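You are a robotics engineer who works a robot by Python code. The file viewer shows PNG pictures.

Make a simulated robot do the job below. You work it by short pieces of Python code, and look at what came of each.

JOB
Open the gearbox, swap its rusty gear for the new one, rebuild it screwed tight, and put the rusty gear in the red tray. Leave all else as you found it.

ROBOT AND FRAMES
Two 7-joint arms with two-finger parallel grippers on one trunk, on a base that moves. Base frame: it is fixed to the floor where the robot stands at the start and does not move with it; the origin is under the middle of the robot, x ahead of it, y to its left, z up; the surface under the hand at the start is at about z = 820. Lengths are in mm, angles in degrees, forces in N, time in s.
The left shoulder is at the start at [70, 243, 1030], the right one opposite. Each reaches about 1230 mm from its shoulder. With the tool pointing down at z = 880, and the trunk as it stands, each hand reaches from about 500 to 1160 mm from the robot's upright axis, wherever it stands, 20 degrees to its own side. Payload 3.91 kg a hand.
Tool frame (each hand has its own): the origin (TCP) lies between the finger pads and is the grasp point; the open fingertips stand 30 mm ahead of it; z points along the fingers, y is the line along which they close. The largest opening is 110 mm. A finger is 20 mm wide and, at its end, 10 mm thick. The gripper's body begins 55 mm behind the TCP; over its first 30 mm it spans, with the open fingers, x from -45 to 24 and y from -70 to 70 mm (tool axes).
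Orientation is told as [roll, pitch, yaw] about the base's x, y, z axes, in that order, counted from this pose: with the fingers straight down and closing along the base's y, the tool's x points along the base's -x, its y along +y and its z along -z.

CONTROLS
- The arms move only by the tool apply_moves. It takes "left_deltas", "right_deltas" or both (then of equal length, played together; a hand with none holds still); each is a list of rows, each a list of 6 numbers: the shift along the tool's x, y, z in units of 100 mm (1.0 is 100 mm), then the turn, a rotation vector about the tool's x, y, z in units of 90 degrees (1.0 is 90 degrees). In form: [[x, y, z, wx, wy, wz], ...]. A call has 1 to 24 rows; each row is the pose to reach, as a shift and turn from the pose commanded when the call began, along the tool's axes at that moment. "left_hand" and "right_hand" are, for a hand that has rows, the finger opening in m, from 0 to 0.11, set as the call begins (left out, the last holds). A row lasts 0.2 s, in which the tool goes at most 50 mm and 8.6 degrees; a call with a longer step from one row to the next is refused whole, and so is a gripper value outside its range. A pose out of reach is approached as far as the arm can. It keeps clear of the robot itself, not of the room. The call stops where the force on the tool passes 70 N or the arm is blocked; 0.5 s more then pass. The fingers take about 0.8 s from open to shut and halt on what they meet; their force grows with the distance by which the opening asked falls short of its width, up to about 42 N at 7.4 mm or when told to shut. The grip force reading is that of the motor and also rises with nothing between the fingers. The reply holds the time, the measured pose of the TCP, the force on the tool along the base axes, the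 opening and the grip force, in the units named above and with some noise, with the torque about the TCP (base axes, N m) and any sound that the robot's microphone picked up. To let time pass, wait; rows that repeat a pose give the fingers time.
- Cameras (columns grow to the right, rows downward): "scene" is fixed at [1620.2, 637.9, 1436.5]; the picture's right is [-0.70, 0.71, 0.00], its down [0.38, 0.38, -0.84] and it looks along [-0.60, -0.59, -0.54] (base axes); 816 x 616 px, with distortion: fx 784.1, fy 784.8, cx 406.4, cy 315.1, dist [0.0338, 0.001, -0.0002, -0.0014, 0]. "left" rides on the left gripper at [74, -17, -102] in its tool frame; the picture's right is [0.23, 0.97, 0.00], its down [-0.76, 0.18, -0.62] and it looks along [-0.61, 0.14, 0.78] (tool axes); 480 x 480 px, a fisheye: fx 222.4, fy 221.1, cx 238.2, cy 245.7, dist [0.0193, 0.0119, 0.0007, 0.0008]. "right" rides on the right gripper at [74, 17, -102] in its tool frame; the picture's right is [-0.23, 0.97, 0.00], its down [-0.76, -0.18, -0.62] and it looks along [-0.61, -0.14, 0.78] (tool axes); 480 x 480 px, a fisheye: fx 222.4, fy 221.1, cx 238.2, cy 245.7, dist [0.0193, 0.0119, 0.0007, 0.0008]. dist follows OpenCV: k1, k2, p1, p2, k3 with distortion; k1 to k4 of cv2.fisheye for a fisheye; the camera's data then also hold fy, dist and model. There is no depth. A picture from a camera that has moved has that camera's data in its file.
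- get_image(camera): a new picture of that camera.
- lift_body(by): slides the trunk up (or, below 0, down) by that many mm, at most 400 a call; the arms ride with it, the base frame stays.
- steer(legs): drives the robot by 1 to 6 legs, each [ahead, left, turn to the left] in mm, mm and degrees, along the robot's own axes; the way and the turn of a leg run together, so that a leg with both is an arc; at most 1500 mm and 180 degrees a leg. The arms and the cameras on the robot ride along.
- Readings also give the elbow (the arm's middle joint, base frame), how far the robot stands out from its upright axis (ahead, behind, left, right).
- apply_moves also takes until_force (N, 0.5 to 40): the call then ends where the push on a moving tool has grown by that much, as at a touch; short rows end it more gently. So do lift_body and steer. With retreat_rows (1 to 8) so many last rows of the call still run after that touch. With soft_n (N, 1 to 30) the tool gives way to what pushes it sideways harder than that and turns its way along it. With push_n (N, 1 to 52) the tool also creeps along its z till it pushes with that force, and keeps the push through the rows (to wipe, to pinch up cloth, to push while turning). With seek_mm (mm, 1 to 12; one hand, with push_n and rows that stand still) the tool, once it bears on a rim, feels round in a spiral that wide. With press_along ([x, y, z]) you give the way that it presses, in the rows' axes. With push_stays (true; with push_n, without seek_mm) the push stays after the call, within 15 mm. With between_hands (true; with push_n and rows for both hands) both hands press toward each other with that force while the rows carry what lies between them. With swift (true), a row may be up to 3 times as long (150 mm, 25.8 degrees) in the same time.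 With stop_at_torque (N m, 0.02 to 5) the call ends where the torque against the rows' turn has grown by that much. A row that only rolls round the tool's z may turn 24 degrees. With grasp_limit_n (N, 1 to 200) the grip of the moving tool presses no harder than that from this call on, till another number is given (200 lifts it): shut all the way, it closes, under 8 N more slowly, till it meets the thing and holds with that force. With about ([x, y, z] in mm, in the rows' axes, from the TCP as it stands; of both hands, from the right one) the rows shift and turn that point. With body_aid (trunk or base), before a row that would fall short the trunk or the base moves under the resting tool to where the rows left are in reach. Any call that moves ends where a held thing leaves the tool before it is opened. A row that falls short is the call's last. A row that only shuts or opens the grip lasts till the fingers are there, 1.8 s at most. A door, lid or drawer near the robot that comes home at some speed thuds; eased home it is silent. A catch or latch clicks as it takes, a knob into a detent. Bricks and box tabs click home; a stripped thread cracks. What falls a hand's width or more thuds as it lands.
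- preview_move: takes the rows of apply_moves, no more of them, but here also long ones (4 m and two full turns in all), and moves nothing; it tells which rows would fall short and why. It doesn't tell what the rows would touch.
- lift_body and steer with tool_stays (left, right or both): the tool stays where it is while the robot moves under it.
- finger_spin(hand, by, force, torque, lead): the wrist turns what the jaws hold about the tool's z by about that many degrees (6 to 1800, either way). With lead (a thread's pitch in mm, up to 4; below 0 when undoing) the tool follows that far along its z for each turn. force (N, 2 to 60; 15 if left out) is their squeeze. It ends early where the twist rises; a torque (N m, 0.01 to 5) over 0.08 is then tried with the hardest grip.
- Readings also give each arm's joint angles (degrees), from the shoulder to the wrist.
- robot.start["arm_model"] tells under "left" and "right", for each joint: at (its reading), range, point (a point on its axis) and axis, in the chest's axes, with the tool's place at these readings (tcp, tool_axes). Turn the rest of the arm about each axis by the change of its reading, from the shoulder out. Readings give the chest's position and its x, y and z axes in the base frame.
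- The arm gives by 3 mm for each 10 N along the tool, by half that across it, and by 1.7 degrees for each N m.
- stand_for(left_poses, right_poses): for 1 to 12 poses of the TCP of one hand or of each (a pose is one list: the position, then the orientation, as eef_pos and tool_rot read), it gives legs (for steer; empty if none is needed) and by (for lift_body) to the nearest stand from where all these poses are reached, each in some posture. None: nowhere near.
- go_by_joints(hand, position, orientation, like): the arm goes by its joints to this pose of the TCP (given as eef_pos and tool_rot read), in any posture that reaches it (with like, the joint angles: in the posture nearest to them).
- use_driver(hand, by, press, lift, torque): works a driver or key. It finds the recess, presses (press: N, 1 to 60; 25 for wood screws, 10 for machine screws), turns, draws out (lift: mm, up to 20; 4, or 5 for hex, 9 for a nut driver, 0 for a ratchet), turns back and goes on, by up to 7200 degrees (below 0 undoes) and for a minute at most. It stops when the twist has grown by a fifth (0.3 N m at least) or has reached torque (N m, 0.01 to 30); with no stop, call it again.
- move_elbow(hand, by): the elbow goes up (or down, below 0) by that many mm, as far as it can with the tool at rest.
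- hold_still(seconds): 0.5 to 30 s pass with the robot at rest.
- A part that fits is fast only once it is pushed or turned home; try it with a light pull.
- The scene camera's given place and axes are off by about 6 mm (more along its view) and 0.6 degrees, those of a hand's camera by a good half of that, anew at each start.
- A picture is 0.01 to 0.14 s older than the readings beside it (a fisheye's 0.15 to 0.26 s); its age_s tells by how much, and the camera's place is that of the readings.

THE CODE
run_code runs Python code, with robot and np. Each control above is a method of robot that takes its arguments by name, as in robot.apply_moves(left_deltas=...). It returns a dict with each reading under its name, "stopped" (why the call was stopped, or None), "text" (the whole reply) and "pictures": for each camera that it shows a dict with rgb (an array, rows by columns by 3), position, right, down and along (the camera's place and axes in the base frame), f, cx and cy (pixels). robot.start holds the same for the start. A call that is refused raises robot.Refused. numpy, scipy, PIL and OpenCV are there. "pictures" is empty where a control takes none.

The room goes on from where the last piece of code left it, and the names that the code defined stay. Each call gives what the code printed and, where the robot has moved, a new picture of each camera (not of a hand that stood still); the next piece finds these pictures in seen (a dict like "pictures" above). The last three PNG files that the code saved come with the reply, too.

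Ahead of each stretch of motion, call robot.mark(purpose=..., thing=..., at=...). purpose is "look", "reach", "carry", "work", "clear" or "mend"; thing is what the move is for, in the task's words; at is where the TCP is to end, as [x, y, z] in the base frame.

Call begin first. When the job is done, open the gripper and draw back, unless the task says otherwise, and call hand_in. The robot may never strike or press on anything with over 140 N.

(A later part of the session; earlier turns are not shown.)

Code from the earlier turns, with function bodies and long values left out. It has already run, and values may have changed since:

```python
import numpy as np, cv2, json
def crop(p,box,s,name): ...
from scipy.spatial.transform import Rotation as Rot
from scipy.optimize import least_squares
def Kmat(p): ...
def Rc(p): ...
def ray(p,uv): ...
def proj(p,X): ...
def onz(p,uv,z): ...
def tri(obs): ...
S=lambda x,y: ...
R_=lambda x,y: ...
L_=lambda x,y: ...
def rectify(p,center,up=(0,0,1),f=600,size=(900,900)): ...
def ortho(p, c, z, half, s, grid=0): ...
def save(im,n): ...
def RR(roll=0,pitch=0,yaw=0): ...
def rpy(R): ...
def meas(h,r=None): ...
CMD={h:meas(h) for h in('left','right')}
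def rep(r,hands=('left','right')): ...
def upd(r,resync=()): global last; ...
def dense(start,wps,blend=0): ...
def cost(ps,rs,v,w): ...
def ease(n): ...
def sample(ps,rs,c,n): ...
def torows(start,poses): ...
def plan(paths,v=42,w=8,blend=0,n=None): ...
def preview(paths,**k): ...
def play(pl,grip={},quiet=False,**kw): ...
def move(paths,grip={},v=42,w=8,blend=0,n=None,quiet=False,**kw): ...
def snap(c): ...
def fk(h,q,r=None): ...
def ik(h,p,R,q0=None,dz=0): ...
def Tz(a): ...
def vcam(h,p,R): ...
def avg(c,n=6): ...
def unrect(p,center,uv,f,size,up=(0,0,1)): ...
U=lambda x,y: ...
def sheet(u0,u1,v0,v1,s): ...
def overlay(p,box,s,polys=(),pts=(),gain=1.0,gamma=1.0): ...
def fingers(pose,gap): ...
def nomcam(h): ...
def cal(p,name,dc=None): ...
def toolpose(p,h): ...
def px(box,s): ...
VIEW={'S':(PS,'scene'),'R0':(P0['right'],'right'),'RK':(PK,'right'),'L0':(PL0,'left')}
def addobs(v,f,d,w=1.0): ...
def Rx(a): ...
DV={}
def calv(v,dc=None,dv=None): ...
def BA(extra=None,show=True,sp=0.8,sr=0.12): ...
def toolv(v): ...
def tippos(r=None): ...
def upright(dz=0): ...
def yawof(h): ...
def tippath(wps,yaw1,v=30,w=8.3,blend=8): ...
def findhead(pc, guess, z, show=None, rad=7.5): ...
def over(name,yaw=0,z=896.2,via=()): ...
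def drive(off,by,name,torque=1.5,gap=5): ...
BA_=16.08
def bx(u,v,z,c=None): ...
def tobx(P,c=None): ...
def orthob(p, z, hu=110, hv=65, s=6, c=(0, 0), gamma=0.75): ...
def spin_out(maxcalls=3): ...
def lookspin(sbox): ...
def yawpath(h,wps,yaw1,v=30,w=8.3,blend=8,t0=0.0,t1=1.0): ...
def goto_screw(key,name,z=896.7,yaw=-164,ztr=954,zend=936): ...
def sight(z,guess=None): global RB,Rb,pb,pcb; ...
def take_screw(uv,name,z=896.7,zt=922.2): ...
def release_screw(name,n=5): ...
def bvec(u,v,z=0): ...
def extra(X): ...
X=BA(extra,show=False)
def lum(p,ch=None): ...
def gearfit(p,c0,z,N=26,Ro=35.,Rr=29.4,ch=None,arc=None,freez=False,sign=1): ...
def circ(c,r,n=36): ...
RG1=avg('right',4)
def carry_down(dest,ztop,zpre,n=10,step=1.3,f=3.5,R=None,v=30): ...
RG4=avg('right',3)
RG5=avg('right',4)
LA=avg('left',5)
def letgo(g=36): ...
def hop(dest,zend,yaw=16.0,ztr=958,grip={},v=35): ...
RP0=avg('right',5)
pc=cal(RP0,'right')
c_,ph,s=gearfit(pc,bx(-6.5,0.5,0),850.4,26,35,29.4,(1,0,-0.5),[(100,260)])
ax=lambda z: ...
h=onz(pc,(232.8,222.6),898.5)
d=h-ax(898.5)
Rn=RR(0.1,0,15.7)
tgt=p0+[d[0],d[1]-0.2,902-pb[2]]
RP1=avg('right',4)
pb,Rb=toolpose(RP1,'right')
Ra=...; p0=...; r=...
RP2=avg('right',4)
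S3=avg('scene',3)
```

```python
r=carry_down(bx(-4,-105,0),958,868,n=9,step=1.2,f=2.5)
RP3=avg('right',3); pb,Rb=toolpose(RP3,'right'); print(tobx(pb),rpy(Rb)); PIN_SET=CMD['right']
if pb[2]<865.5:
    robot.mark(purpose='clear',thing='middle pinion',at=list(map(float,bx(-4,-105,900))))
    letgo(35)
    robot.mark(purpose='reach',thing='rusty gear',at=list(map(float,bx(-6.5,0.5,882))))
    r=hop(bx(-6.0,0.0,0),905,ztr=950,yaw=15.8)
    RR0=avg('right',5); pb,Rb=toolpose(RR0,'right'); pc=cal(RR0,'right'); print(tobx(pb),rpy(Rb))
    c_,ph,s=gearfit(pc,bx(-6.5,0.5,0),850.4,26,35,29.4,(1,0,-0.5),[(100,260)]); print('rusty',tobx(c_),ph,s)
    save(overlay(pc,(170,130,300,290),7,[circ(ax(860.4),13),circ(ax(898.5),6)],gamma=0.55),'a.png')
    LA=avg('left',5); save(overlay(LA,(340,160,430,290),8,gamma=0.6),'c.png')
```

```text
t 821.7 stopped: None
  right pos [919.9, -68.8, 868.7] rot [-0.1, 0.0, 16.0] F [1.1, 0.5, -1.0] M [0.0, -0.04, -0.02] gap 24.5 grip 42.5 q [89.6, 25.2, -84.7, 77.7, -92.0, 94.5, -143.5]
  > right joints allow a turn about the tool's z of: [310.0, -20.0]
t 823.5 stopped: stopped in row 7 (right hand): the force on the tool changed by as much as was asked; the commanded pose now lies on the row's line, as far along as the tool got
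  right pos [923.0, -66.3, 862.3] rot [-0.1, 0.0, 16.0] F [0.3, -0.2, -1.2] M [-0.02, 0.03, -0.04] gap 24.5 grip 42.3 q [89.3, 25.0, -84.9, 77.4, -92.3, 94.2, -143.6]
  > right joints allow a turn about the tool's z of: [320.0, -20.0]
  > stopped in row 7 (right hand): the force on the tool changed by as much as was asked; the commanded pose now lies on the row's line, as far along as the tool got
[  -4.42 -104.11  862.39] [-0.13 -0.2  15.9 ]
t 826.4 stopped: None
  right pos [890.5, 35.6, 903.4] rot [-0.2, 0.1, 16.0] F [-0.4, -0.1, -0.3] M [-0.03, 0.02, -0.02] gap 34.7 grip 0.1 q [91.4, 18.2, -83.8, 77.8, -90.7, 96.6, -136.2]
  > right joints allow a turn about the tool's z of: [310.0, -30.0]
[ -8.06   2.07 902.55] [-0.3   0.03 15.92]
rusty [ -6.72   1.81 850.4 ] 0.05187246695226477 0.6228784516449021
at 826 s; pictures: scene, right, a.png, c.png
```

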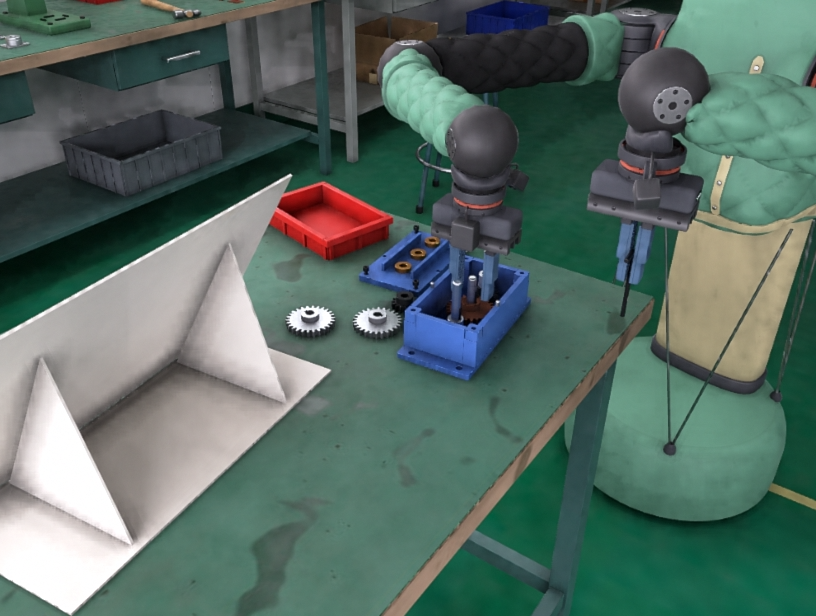

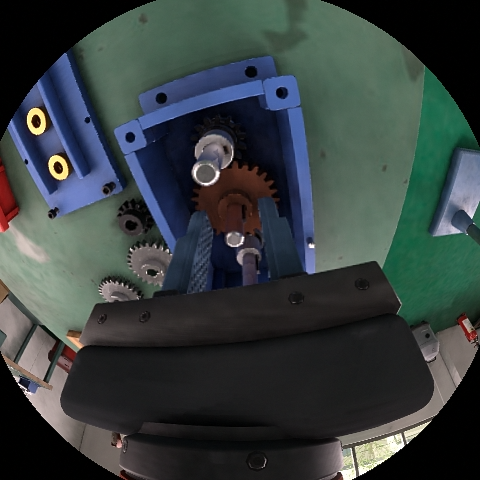

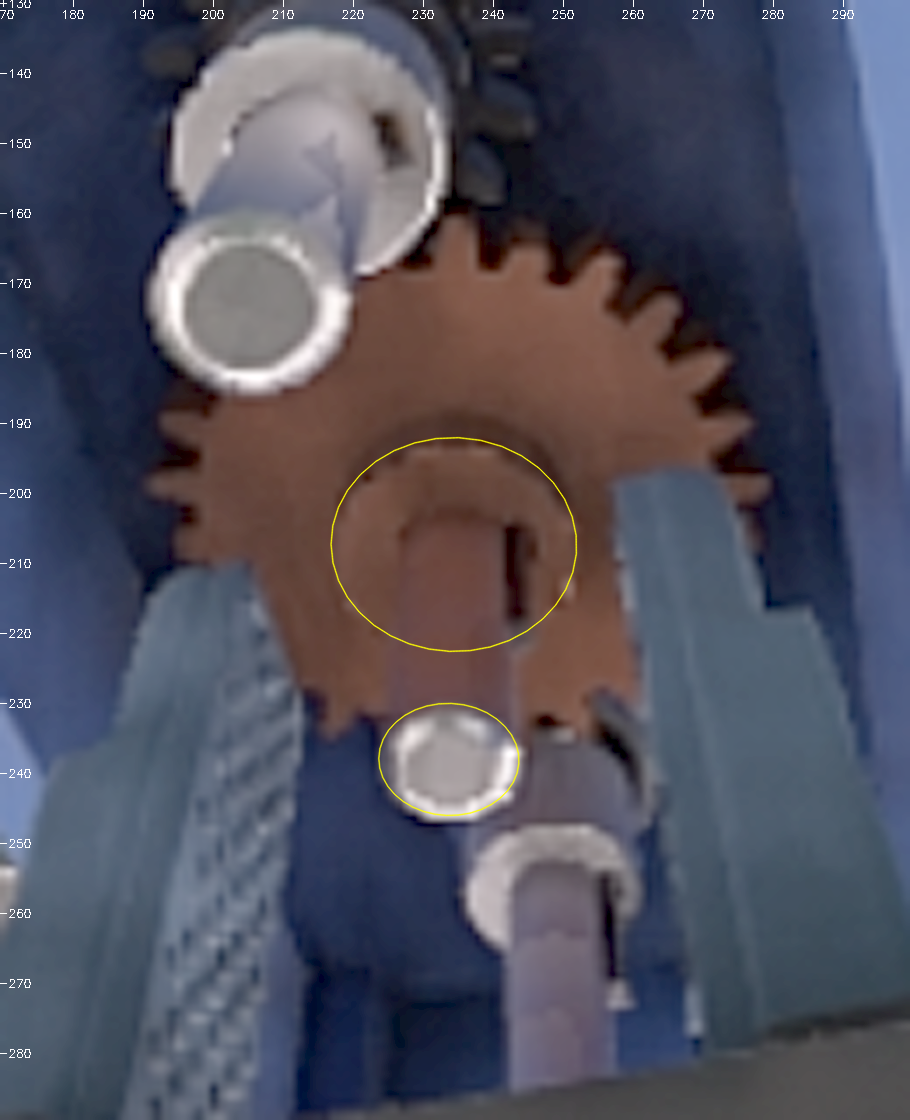

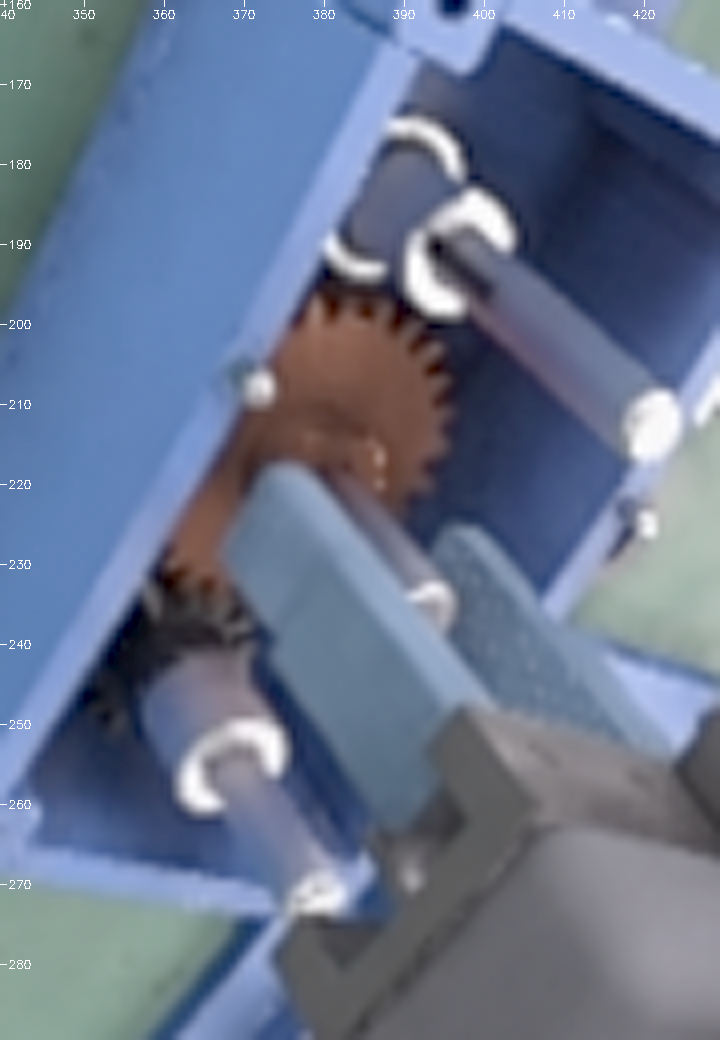

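```python
p0,Ra=CMD['right']; tgt=p0+bvec(1.0,0.0,882-pb[2])
r=move({'right':[(tgt+[0,0,10],Ra),(tgt,Ra)]},v=12,blend=3,quiet=True)
r=play({'right':[CMD['right']]*3},grip={'right':0}); print(r['right_mean force'])
RR1=avg('right',5); RUST_CMD=CMD['right']; pb,Rb=toolpose(RR1,'right'); print(tobx(pb),rpy(Rb))
if 20<r['right_finger_gap']<28 and np.linalg.norm(r['right_wrist_force'])<8:
    robot.mark(purpose='carry',thing='rusty gear, out of the box',at=list(map(float,bx(10,-200,862))))
    p0,Ra=CMD['right']
    r=play({'right':[(p0+[0,0,z],Ra) for z in(2,5,8,12,16,20,25,30,35,40,45,50,55,60,65)]},until_force=8)
RR2=avg('right',4); S3=avg('scene',3)
save(np.hstack([overlay(RR1,(170,130,300,290),5,gamma=0.55),overlay(RR2,(170,130,300,290),5,gamma=0.55)]),'a.png')
save(overlay(S3,(395,210,540,345),7,gamma=0.7),'b.png')
```

```text
t 828.1 stopped: None
  right pos [891.6, 35.1, 884.5] rot [-0.3, 0.2, 15.9] F [0.4, -1.8, 0.5] M [-0.03, -0.01, -0.02] gap 25.1 grip 42.4 q [90.4, 18.1, -84.4, 77.8, -91.5, 95.6, -136.2]
  > right joints allow a turn about the tool's z of: [310.0, -30.0]
[0.0, -0.74, 0.36]
[ -5.42   2.41 884.58] [-0.34  0.02 15.93]
t 831.5 stopped: None
  right pos [891.2, 32.9, 950.5] rot [0.2, 0.1, 15.9] F [0.1, -0.5, -2.8] M [-0.02, 0.01, 0.02] gap 25.1 grip 42.1 q [93.8, 18.0, -82.3, 76.9, -88.8, 98.9, -136.7]
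  > right joints allow a turn about the tool's z of: [310.0, -30.0]
at 832 s; pictures: scene, right, a.png, b.png
```

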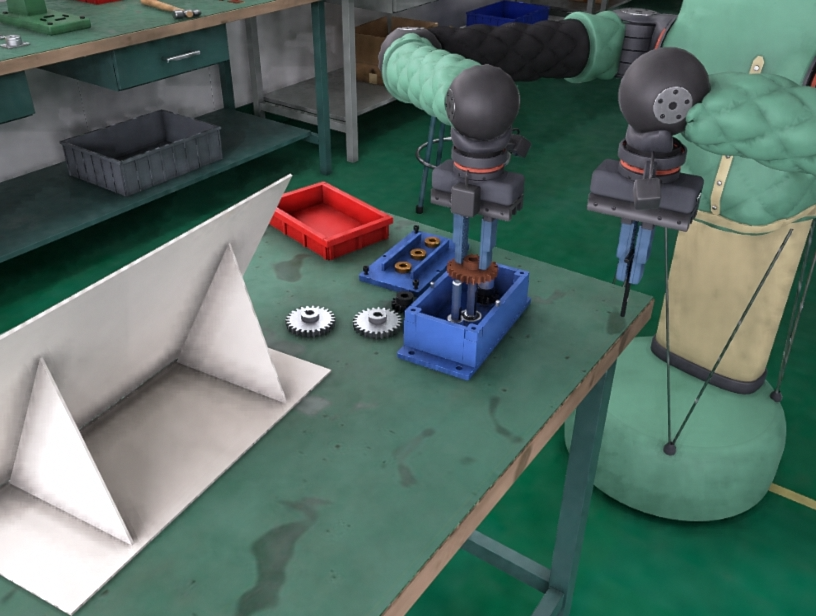

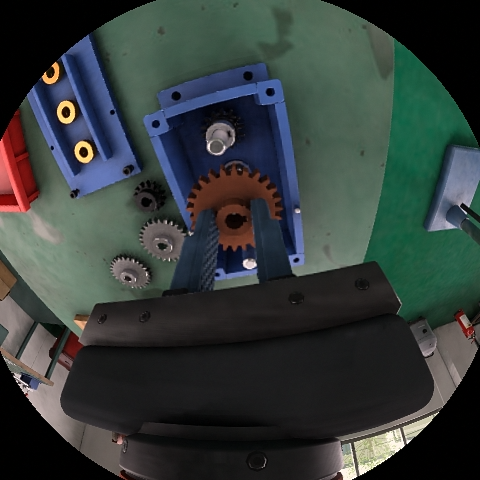

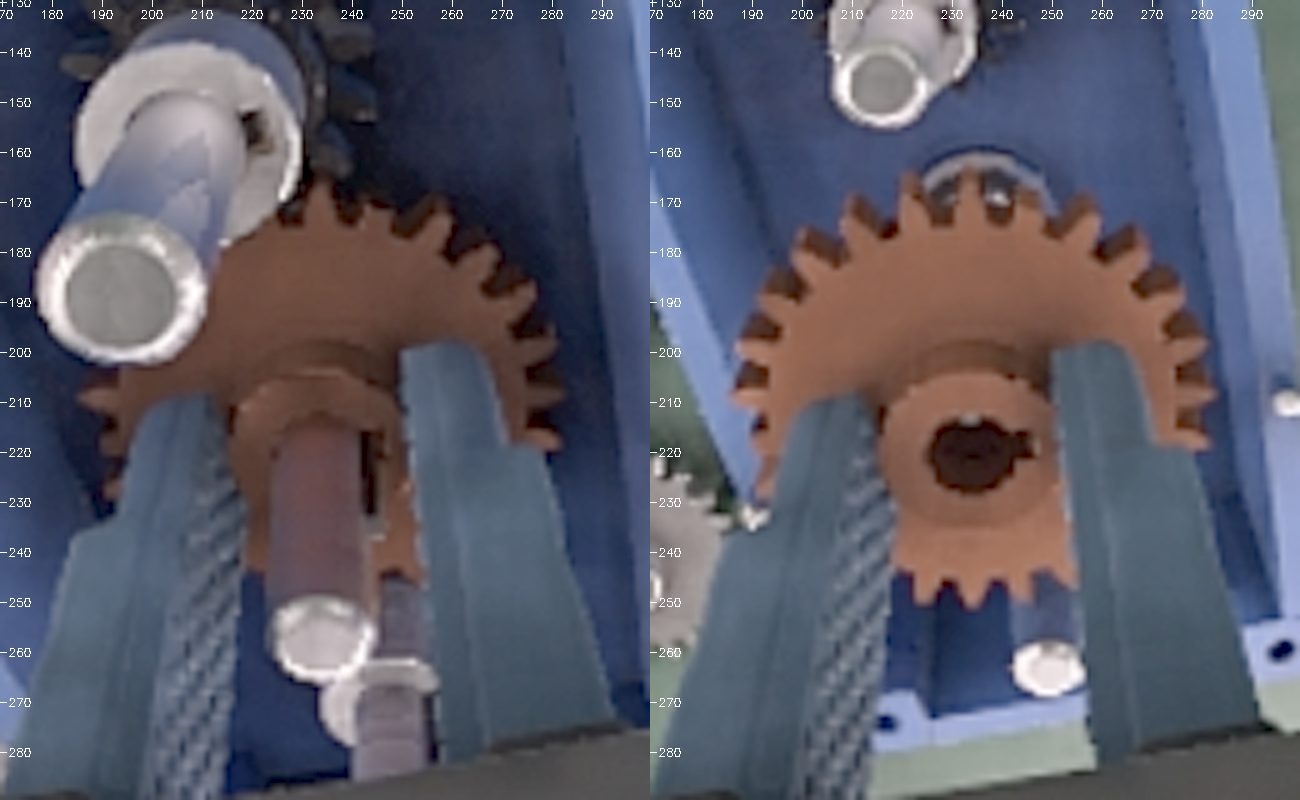

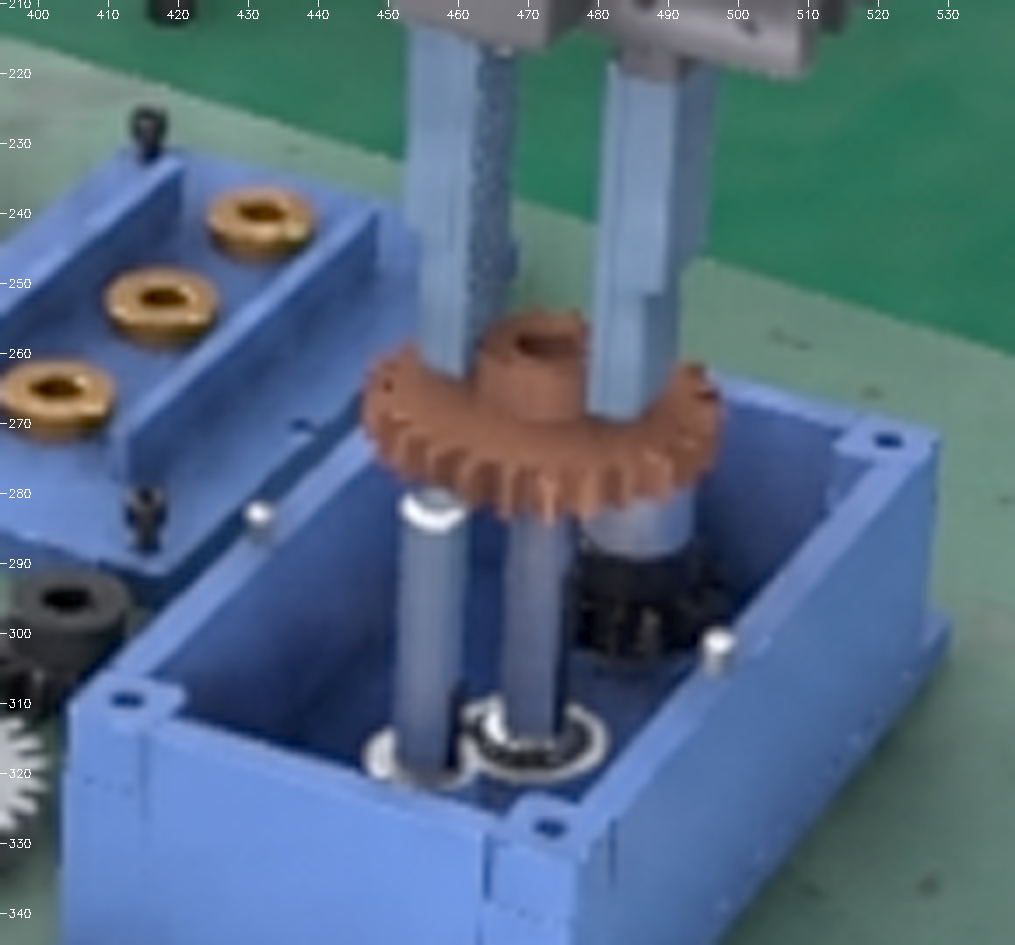

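```python
r=carry_down(bx(10,-200,0),968,870,n=9,step=1.2,f=3,R=RR(0,0,-5))
RR3=avg('right',3); pb,Rb=toolpose(RR3,'right'); print(tobx(pb),rpy(Rb)); RUST_SET=CMD['right']
if pb[2]<866.5:
    robot.mark(purpose='clear',thing='rusty gear',at=list(map(float,bx(10,-200,885))))
    letgo(38)
    robot.mark(purpose='reach',thing='new gear',at=[1050,-122,862])
    r=hop((1049.5,-122.5),884,ztr=890,yaw=-8,v=25)
    RN0=avg('right',6); pb,Rb=toolpose(RN0,'right'); pc=cal(RN0,'right'); print(pb,rpy(Rb))
    c_,ph,s=gearfit(pc,pb,830,arc=[(80,240)]); print('new',c_,ph,s)
    c2,ph,s=gearfit(pc,c_,830,arc=[(80,240)],freez=True); print('new',c2,ph,s)
    save(overlay(pc,(170,130,300,290),7,[circ(ax(840),13),circ(ax(830),35)],gamma=0.8),'a.png')
    save(orthob(pc,840,20,20,20,c=tobx(c_)[:2],gamma=1.0),'b.png')
```

```text
t 834.5 stopped: None
  right pos [960.9, -154.4, 870.1] rot [0.1, 0.1, -5.3] F [-0.4, 0.2, -2.9] M [0.02, -0.02, 0.01] gap 25.1 grip 41.6 q [89.3, 28.8, -83.9, 72.3, -92.5, 94.9, -131.3]
  > right joints allow a turn about the tool's z of: [300.0, -40.0]
t 836.8 stopped: stopped in row 9 (right hand): the force on the tool changed by as much as was asked; the commanded pose now lies on the row's line, as far along as the tool got
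  right pos [961.6, -153.9, 863.5] rot [0.1, 0.0, -5.3] F [0.2, -0.9, -0.6] M [0.02, -0.06, -0.02] gap 25.1 grip 42.6 q [89.0, 28.7, -84.0, 72.1, -92.7, 94.5, -131.5]
  > right joints allow a turn about the tool's z of: [300.0, -30.0]
  > stopped in row 9 (right hand): the force on the tool changed by as much as was asked; the commanded pose now lies on the row's line, as far along as the tool got
[   9.11 -201.13  863.15] [ 0.09  0.09 -5.2 ]
t 839.1 stopped: None
  right pos [1046.6, -123.3, 883.9] rot [0.1, 0.4, -7.5] F [0.4, 0.1, -0.4] M [0.01, 0.03, -0.01] gap 38.1 grip 0.0 q [91.0, 16.9, -84.2, 50.1, -93.2, 94.8, -139.4]
  > right joints allow a turn about the tool's z of: [310.0, -30.0]
[1046.79 -121.76  882.56] [ 0.16  0.23 -7.48]
new [1051.89 -123.88  830.  ] 0.9044668221926884 0.7783808268805893
new [1052.92 -124.4   827.42] 0.9012764490614913 0.7937343912827114
at 839 s; pictures: scene, right, a.png, b.png
```

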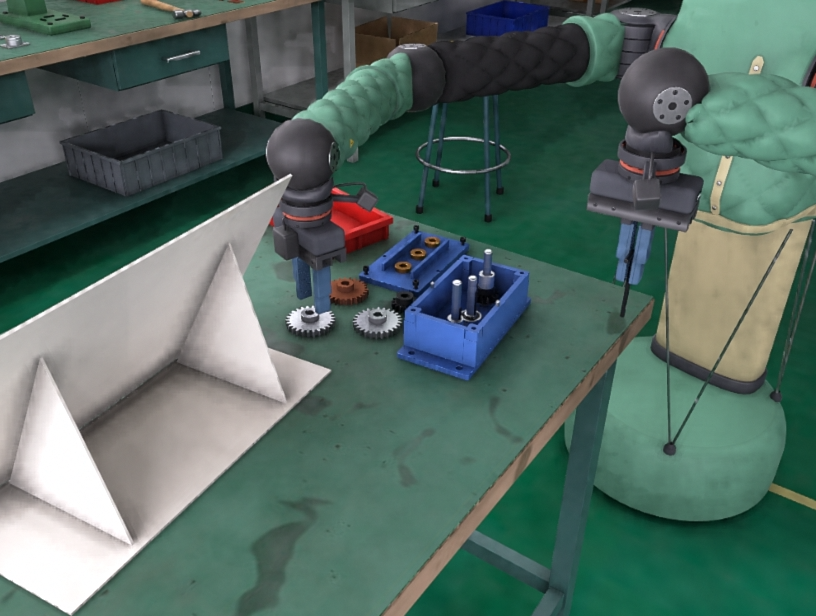

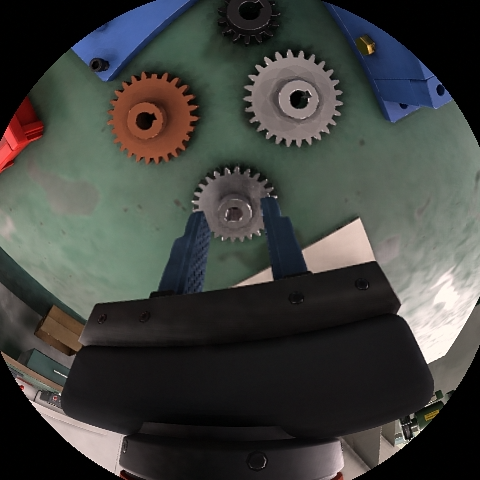

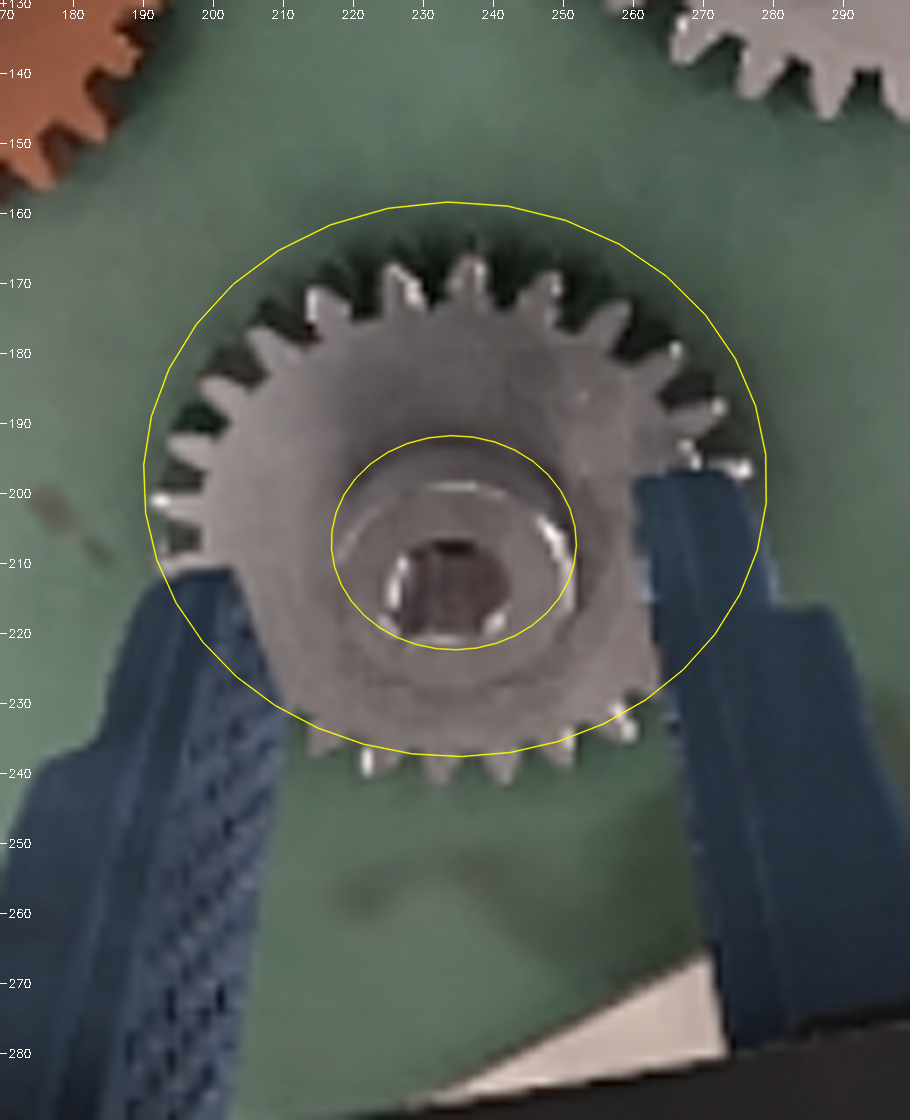

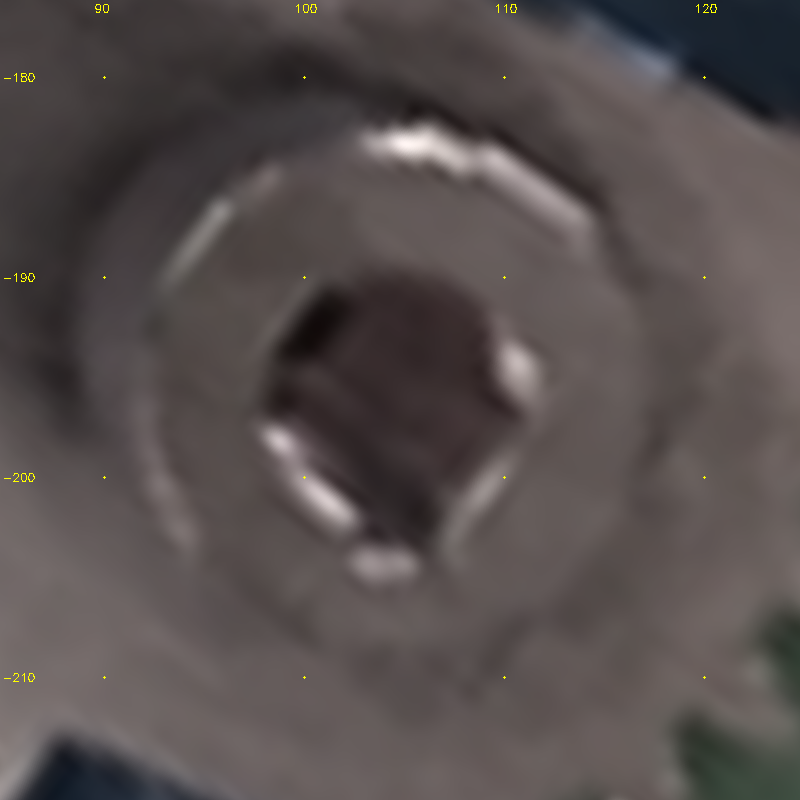

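```python
d=c_-ax(830); p0,Ra=CMD['right']; tgt=p0+[d[0],d[1],861.6-pb[2]]; print(d)
r=move({'right':[(tgt+[0,0,12],Ra),(tgt,Ra)]},v=12,blend=3,quiet=True,grip={'right':34})
RN1=avg('right',4); pb,Rb=toolpose(RN1,'right'); pc=cal(RN1,'right'); c_,ph,s=gearfit(pc,pb,830,arc=[(80,240)]); d=c_-ax(830); print(pb,c_,ph,s,d)
p0,Ra=CMD['right']
r=play({'right':[(p0+[d[0],d[1],0],Ra)]*3},grip={'right':0}); print(r['right_mean force'])
RN2=avg('right',5); pb,Rb=toolpose(RN2,'right'); pc=cal(RN2,'right'); c_,ph,s=gearfit(pc,pb,830,arc=[(80,240)]); print(pb,rpy(Rb),c_,ph,s,'in tool',Rb.T@(c_-pb))
save(overlay(pc,(170,150,300,290),7,[circ(ax(840),13),circ(ax(830),35)],gamma=0.8),'a.png')
```

```text
[ 5.29 -2.29 -0.  ]
[1053.01 -122.18  862.74] [1050.59 -122.96  830.  ] 1.0777420203193788 0.7384581214651956 [-2.4  -0.67 -0.  ]
t 840.4 stopped: None
  right pos [1051.9, -123.6, 860.8] rot [-0.2, 0.0, -7.9] F [0.5, -0.2, 1.4] M [-0.02, 0.08, -0.05] gap 25.5 grip 41.9 q [90.0, 16.6, -84.7, 49.2, -93.8, 93.6, -139.7]
  > right joints allow a turn about the tool's z of: [310.0, -30.0]
[-0.08, -0.04, 0.35]
[1051.79 -123.65  862.89] [-0.12  0.04 -7.84] [1052.32 -123.62  830.  ] 1.2246970183321704 0.775927106981221 in tool [-0.55  0.17 32.89]
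at 840 s; pictures: scene, right, a.png
```

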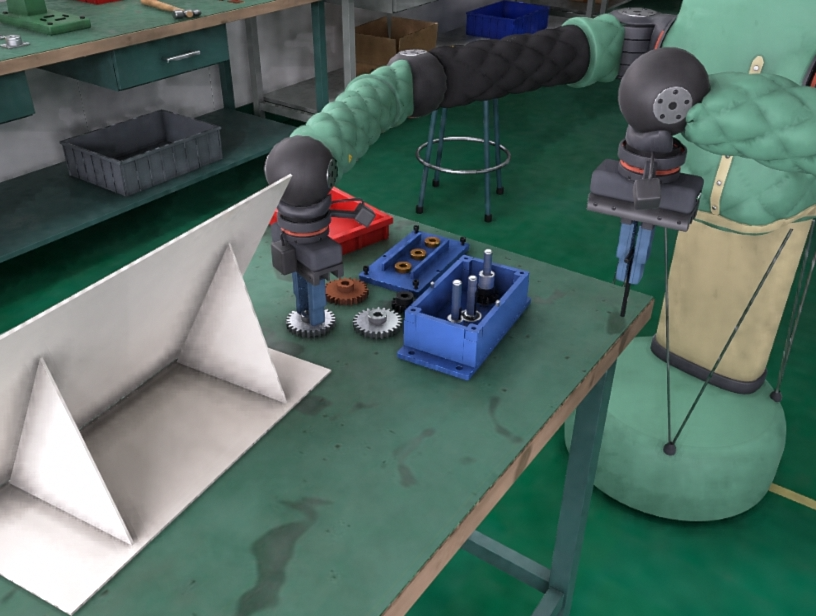

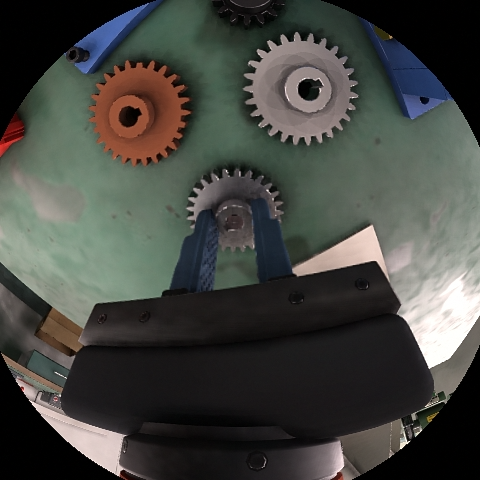

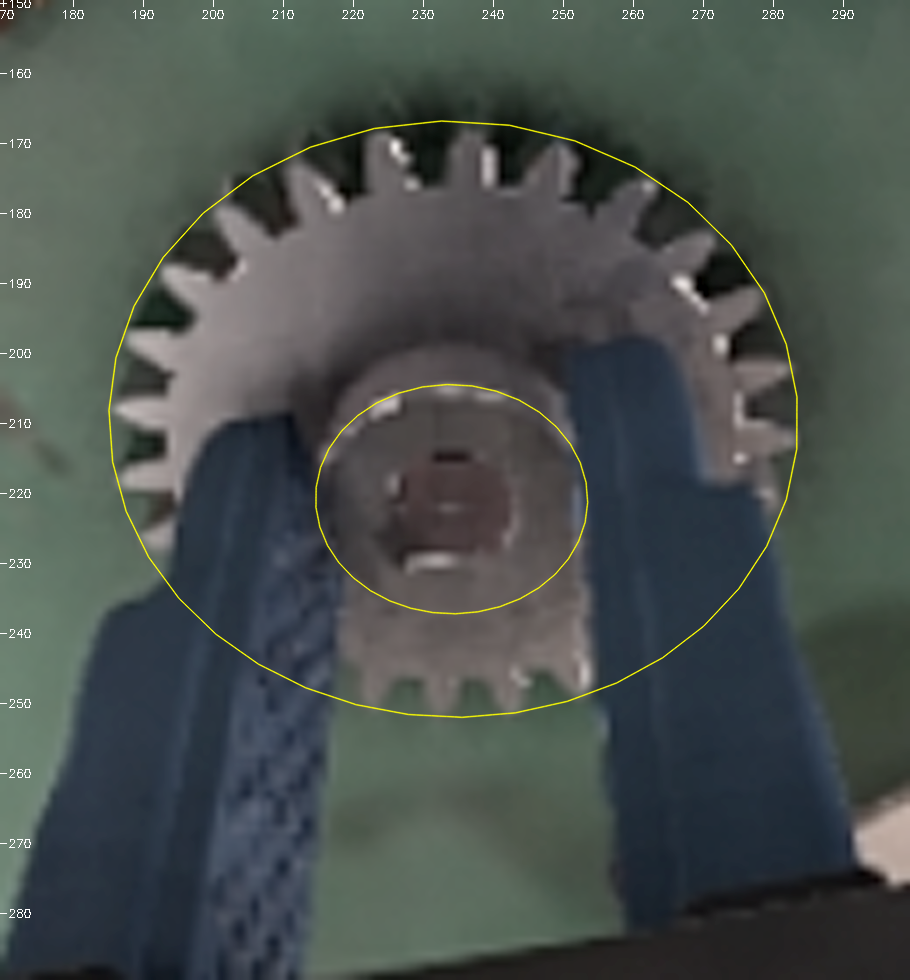

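```python
NEWT=Rb.T@(c_-pb); NEWKEY=(271.2+BA_)-rpy(Rb)[2]   # keyway direction (base) minus tool yaw
yaw_t=rpy(CMD['right'][1])[2]-181.0
p0,Ra=CMD['right']; G=bx(-6.3,0.3,0)
robot.mark(purpose='carry',thing='new gear',at=[float(G[0]),float(G[1]),883.])
r=play({'right':[(p0+[0,0,5],Ra),(p0+[0,0,18],Ra)]},quiet=True)
rows=yawpath('right',[(p0[0]-15,p0[1]+5,975),(G[0]+10,G[1]-20,975),(G[0],G[1],972),(G[0],G[1],952)],yaw_t,w=8.45,blend=16); print(len(rows))
pv=robot.preview_move(right_deltas=torows(CMD['right'],rows[:24]))['text']; print(pv)
if 'every row' in pv:
    r=play({'right':rows})
    RN3=avg('right',5); pb,Rb=toolpose(RN3,'right'); pc=cal(RN3,'right'); print(tobx(pb),rpy(Rb)); LA=avg('left',5); S3=avg('scene',4)
    save(overlay(pc,(130,40,350,290),4,pts=[X[k] for k in('tFL','tFR','tNL','tNR','shN2','shF2','pinL','pinR')],gamma=0.7),'a.png')
    save(overlay(S3,(395,210,540,345),7,gamma=0.7),'b.png'); save(overlay(LA,(340,160,440,290),8,gamma=0.6),'c.png')
```

```text
23
right hand would fall short: row 23 (row 23: joint 7 at its end (1 is at the shoulder); short by 2.0 mm and 120.0 degrees; another posture of the arm reaches the last pose; with body_aid the robot looks for a place from which the rows are in reach)
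at 841 s; pictures: scene, right
```

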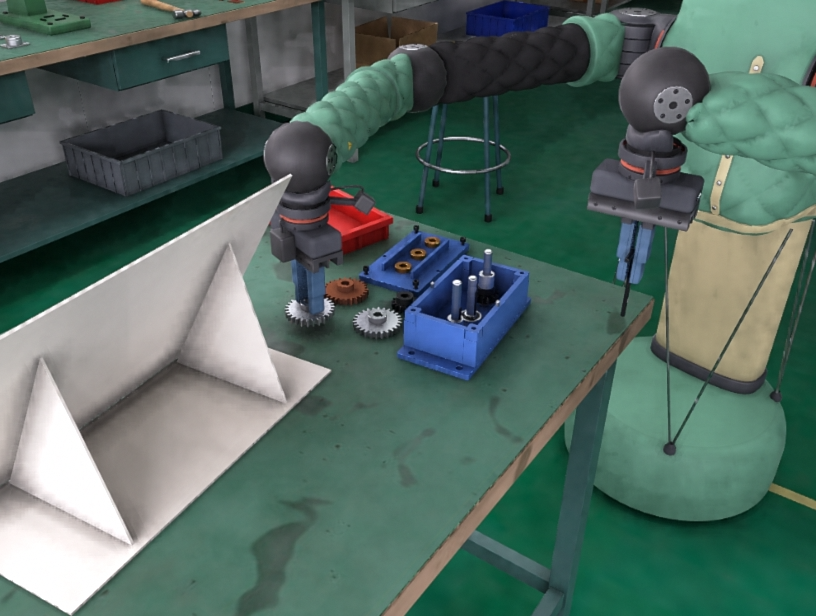

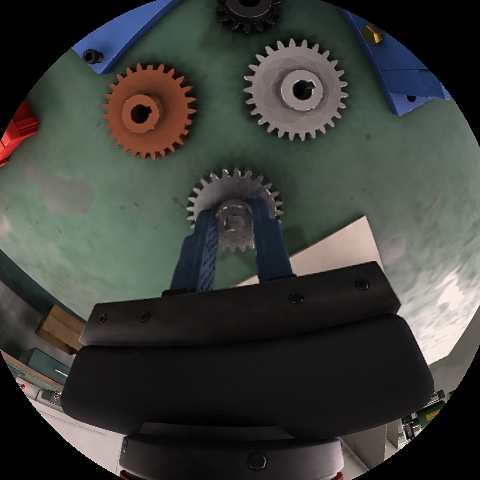

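```python
def torows(start,poses):
    p0,Ra=start; out=[]; prev=np.zeros(3)
    for p,R in poses:
        v=Rot.from_matrix(Ra.T@R).as_rotvec(); a=np.linalg.norm(v)
        if a>1e-6:
            v2=v*(a-2*np.pi)/a
            if np.linalg.norm(v2-prev)<np.linalg.norm(v-prev): v=v2
        prev=v; out.append(list(map(float,np.r_[Ra.T@(np.array(p)-p0)/100,v/(np.pi/2)])))
    return out
pv=robot.preview_move(right_deltas=torows(CMD['right'],rows[:24]))['text']; print(pv)
if 'every row' in pv:
    r=play({'right':rows})
    RN3=avg('right',5); pb,Rb=toolpose(RN3,'right'); pc=cal(RN3,'right'); print(tobx(pb),rpy(Rb)); LA=avg('left',5); S3=avg('scene',4)
    save(overlay(pc,(130,40,350,290),4,pts=[X[k] for k in('tFL','tFR','tNL','tNR','shN2','shF2','pinL','pinR')],gamma=0.7),'a.png')
    save(overlay(S3,(395,210,540,345),7,gamma=0.7),'b.png'); save(overlay(LA,(340,160,440,290),8,gamma=0.6),'c.png')
```

```text
every row is in reach
t 846.5 stopped: None
  right pos [888.6, 34.3, 952.9] rot [0.0, 0.2, 171.0] F [-0.2, -0.2, -3.1] M [0.0, 0.0, -0.01] gap 25.5 grip 41.9 q [93.3, 17.9, -81.2, 77.3, -89.7, 99.7, 68.6]
  > right joints allow a turn about the tool's z of: [100.0, -240.0]
[ -9.28   0.06 953.49] [  0.03  -0.08 171.06]
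at 846 s; pictures: scene, right, a.png, b.png, c.png
```

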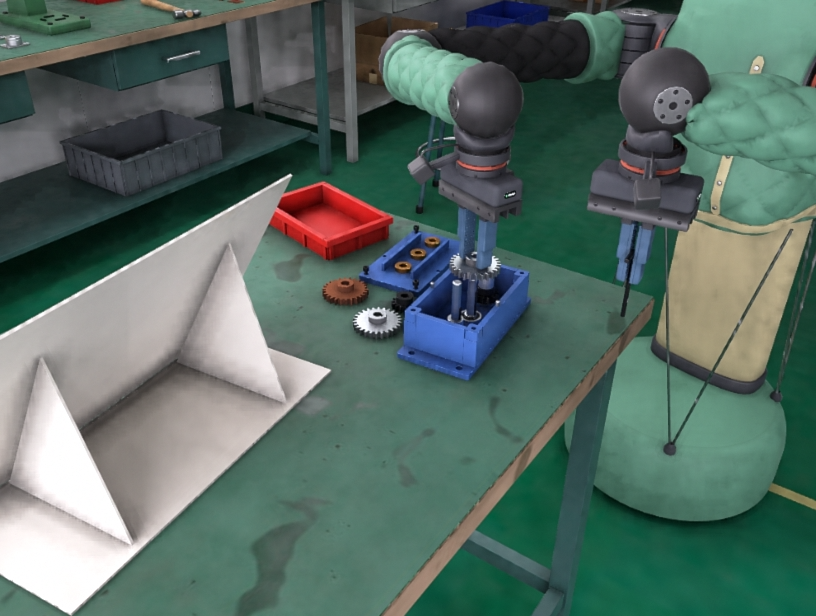

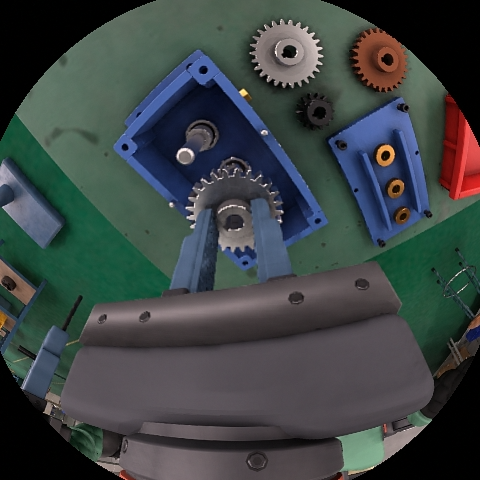

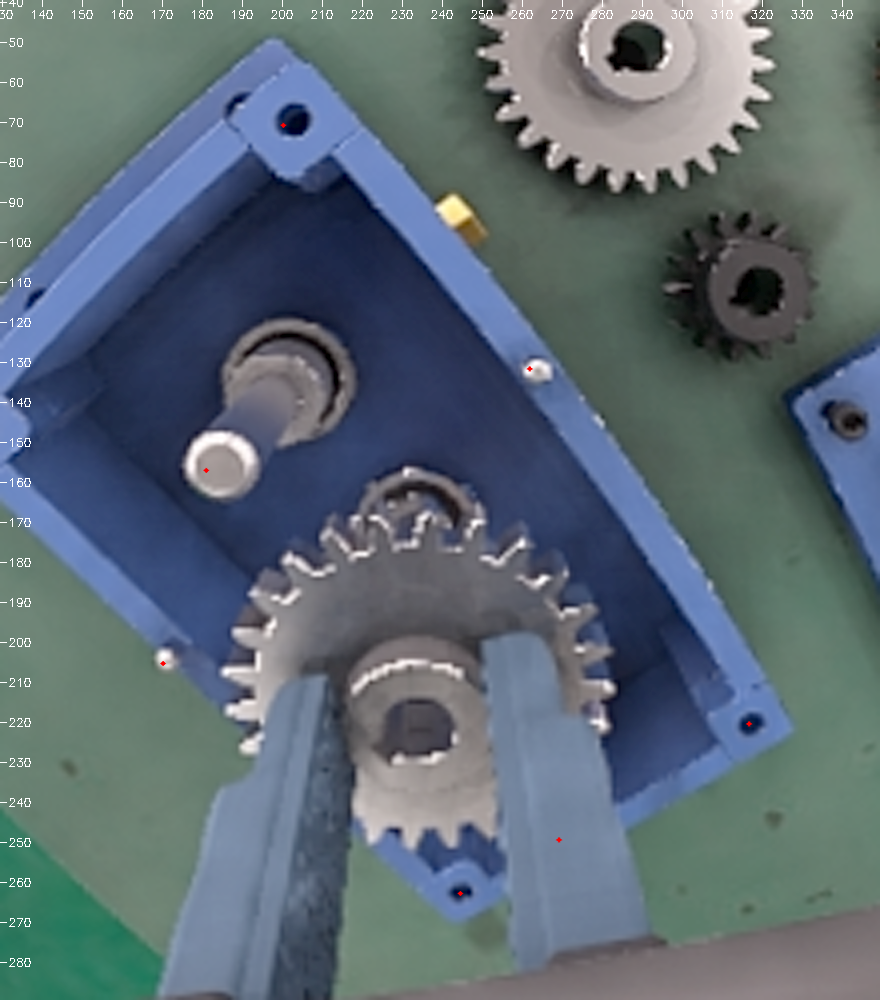

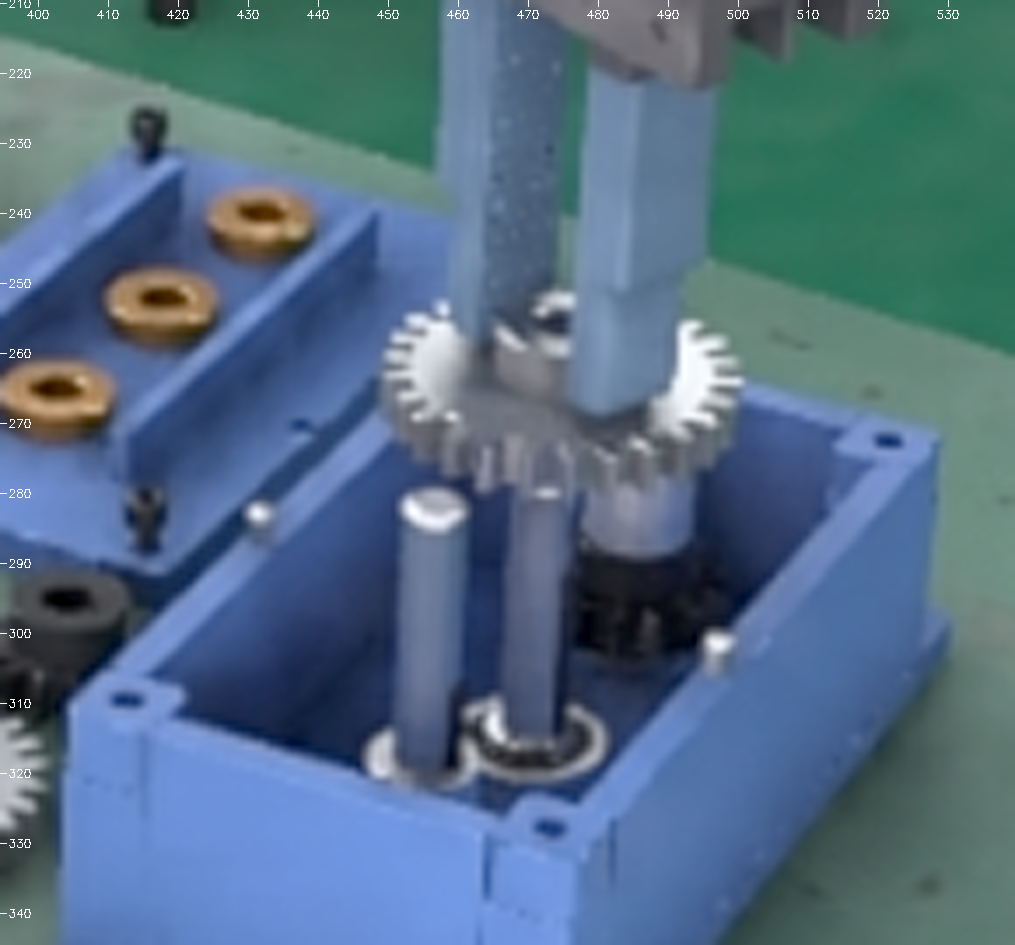

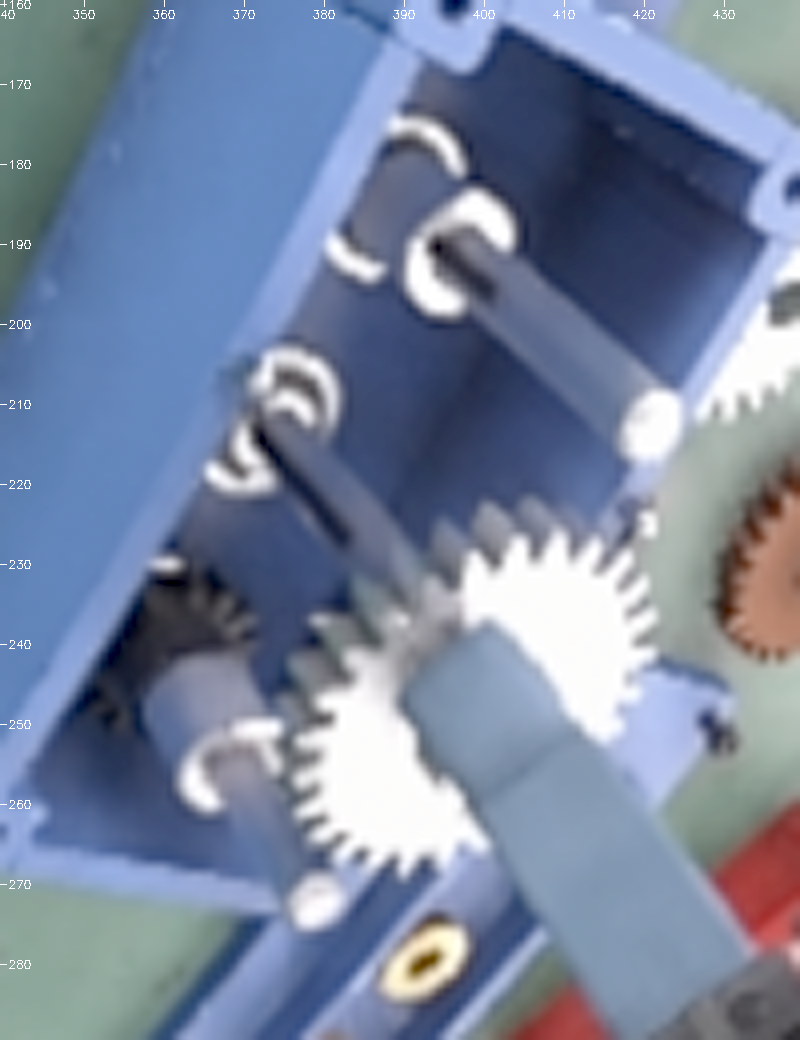

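```python
def blob(pc,P,rad,dark=True,it=3,search=2.5):
    s=8;half=rad+search+3; c=np.array(P[:2],float)
    for k in range(it):
        im=ortho(pc,c,P[2],half,s).astype(float); n=im.shape[0]; u,v=np.meshgrid(np.arange(n),np.arange(n)); rr=np.hypot(u-n/2,v-n/2)/s
        b=im[...,2] if dark else im[...,0]; R_=rad+(search if k==0 else 1.2); ring=np.median(b[(rr>rad+0.8)&(rr<rad+2.2)])
        if dark: core=np.percentile(b[rr<R_],8); m=np.clip((0.5*(ring+core)-b)/(0.2*(ring-core)+1e-6)+0.5,0,1)
        else: core=np.percentile(b[rr<R_],75); m=np.clip((b-0.5*(ring+core))/(0.2*(core-ring)+1e-6)+0.5,0,1)
        m*=rr<R_; c=c+np.array([half-(m*v).sum()/m.sum()/s,half-(m*u).sum()/m.sum()/s])
    return proj(pc,np.r_[c,P[2]])
def pnp(P,h,obs,sp=2.0,sr=0.15,show=True):
    VIEW['_']=(P,h)
    def f(d):
        c=calv('_',dv=d); return np.r_[np.concatenate([(proj(c,Xw)-uv)/sg for Xw,uv,sg in obs]),d[:3]/sp,d[3:]/sr]
    s=least_squares(f,np.zeros(6),loss='soft_l1'); DV['_']=s.x; c=calv('_'); t=toolv('_'); del VIEW['_'],DV['_']
    if show: print(' pnp',s.x,'res px',[(s.fun[2*i:2*i+2]*o[2]).round(1).tolist() for i,o in enumerate(obs)])
    return c,t
def locate(P,keys,h='right',man={}):
    pc=cal(P,h); obs=[(X[k],blob(pc,X[k],3.0,True),0.4) for k in keys if k[0]=='t']+[(X[k],blob(pc,X[k],3.8,True),0.4) for k in keys if k[0]=='f']+[(X[k],np.array(uv),0.7) for k,uv in man.items()]
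    c,t=pnp(P,h,obs); print(' tool in box',tobx(t[0]),rpy(t[1])); return c,t
f_=px((130,40),4)
pc,(pt,Rt)=locate(RN3,['tFL','tFR','tNL','tNR'],man=dict(pinR=f_(537,370),pinL=f_(166,659)))
print('far shaft top',tobx(onz(pc,f_(222,464),916)))
g=pt+Rt@(NEWT+[0,0,10]); print('gear bottom centre',tobx(g),'keyway',(rpy(Rt)[2]+NEWKEY-BA_)%360)
print('middle shaft',tobx(X['shM2']),tobx(X['shM']))
for nm,P in(('RR0',RR0),('RP0',RP0),('RG1',RG1)):
    c2,t2=locate(P,['tNL','tNR']); print(nm,'mid shaft top',tobx(onz(c2,blob(c2,X['shM2'],5.8,False),X['shM2'][2])))
```

```text
pnp [-0.13  1.05 -0.16 -0.02  0.03  0.44] res px [[0.3, 0.0], [-0.4, 0.1], [0.1, 0.0], [0.2, 0.0], [-0.1, -0.8], [-0.2, 0.1]]
 tool in box [ -9.12   1.11 953.32] [  0.05  -0.1  171.5 ]
far shaft top [ 43.38  -0.19 916.  ]
gear bottom centre [ -9.77   1.18 910.44] keyway 90.54180663784797
middle shaft [ -6.08   0.85 898.12] [ -6.58   0.54 898.58]
 pnp [ 1.14 -1.27  0.57 -0.    0.   -0.07] res px [[0.0, 0.2], [-0.1, -0.2]]
 tool in box [ -7.32   0.54 903.12] [-0.3   0.03 15.85]
RR0 mid shaft top [ -5.66   0.57 898.12]
 pnp [-0.59 -0.25 -0.36  0.    0.   -0.1 ] res px [[0.0, 0.3], [-0.1, -0.3]]
 tool in box [ -7.36   2.44 921.91] [-0.22  0.07 16.34]
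RP0 mid shaft top [ -5.8    1.29 898.12]
 pnp [ 2.87 -0.56 -0.38 -0.06 -0.02 -0.28] res px [[0.1, 1.9], [-0.3, -0.7]]
 tool in box [ 44.68   1.56 902.24] [-0.1   0.21 15.66]
RG1 mid shaft top [ -5.93   0.49 898.12]
at 846 s; pictures: none, as the robot has not moved
```

```python
robot.mark(purpose='work',thing='new gear onto the middle shaft',at=[float(G[0]),float(G[1]),883.])
p0,Ra=CMD['right']; p1=p0+bvec(3.7,-0.5,0); Ra=Rot.from_euler('z',-0.2,degrees=True).as_matrix()@Ra
r=play({'right':[(p0+bvec(2.5,-0.3,-3),Ra),(p1-[0,0,6],Ra)]+[(p1-[0,0,z],Ra) for z in np.arange(8,27,2)]},until_force=4)
RN4=avg('right',4); pc,(pt,Rt)=locate(RN4,['tFL','tFR','tNR']); g=pt+Rt@(NEWT+[0,0,10]); print('gear bottom centre',tobx(g),'keyway',(rpy(Rt)[2]+NEWKEY-BA_)%360)
LA=avg('left',4)
save(overlay(RN4,(170,130,300,290),6,gamma=0.7),'a.png'); save(overlay(LA,(340,160,440,290),8,gamma=0.6),'c.png')
```

```text
t 849.2 stopped: None
  right pos [893.0, 35.8, 925.6] rot [0.3, 0.0, 171.2] F [-0.7, -0.7, -2.4] M [-0.01, 0.01, 0.0] gap 25.5 grip 42.4 q [91.9, 17.7, -82.1, 76.9, -90.7, 98.4, 68.0]
  > right joints allow a turn about the tool's z of: [100.0, -230.0]
 pnp [ 0.65 -1.88  0.65 -0.01 -0.    0.02] res px [[0.1, 0.1], [-0.0, -0.1], [0.0, 0.0]]
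 tool in box [ -5.07  -0.   926.55] [  0.12  -0.17 171.25]
gear bottom centre [ -5.79   0.05 883.67] keyway 90.29378729759623
at 849 s; pictures: scene, right, a.png, c.png
```

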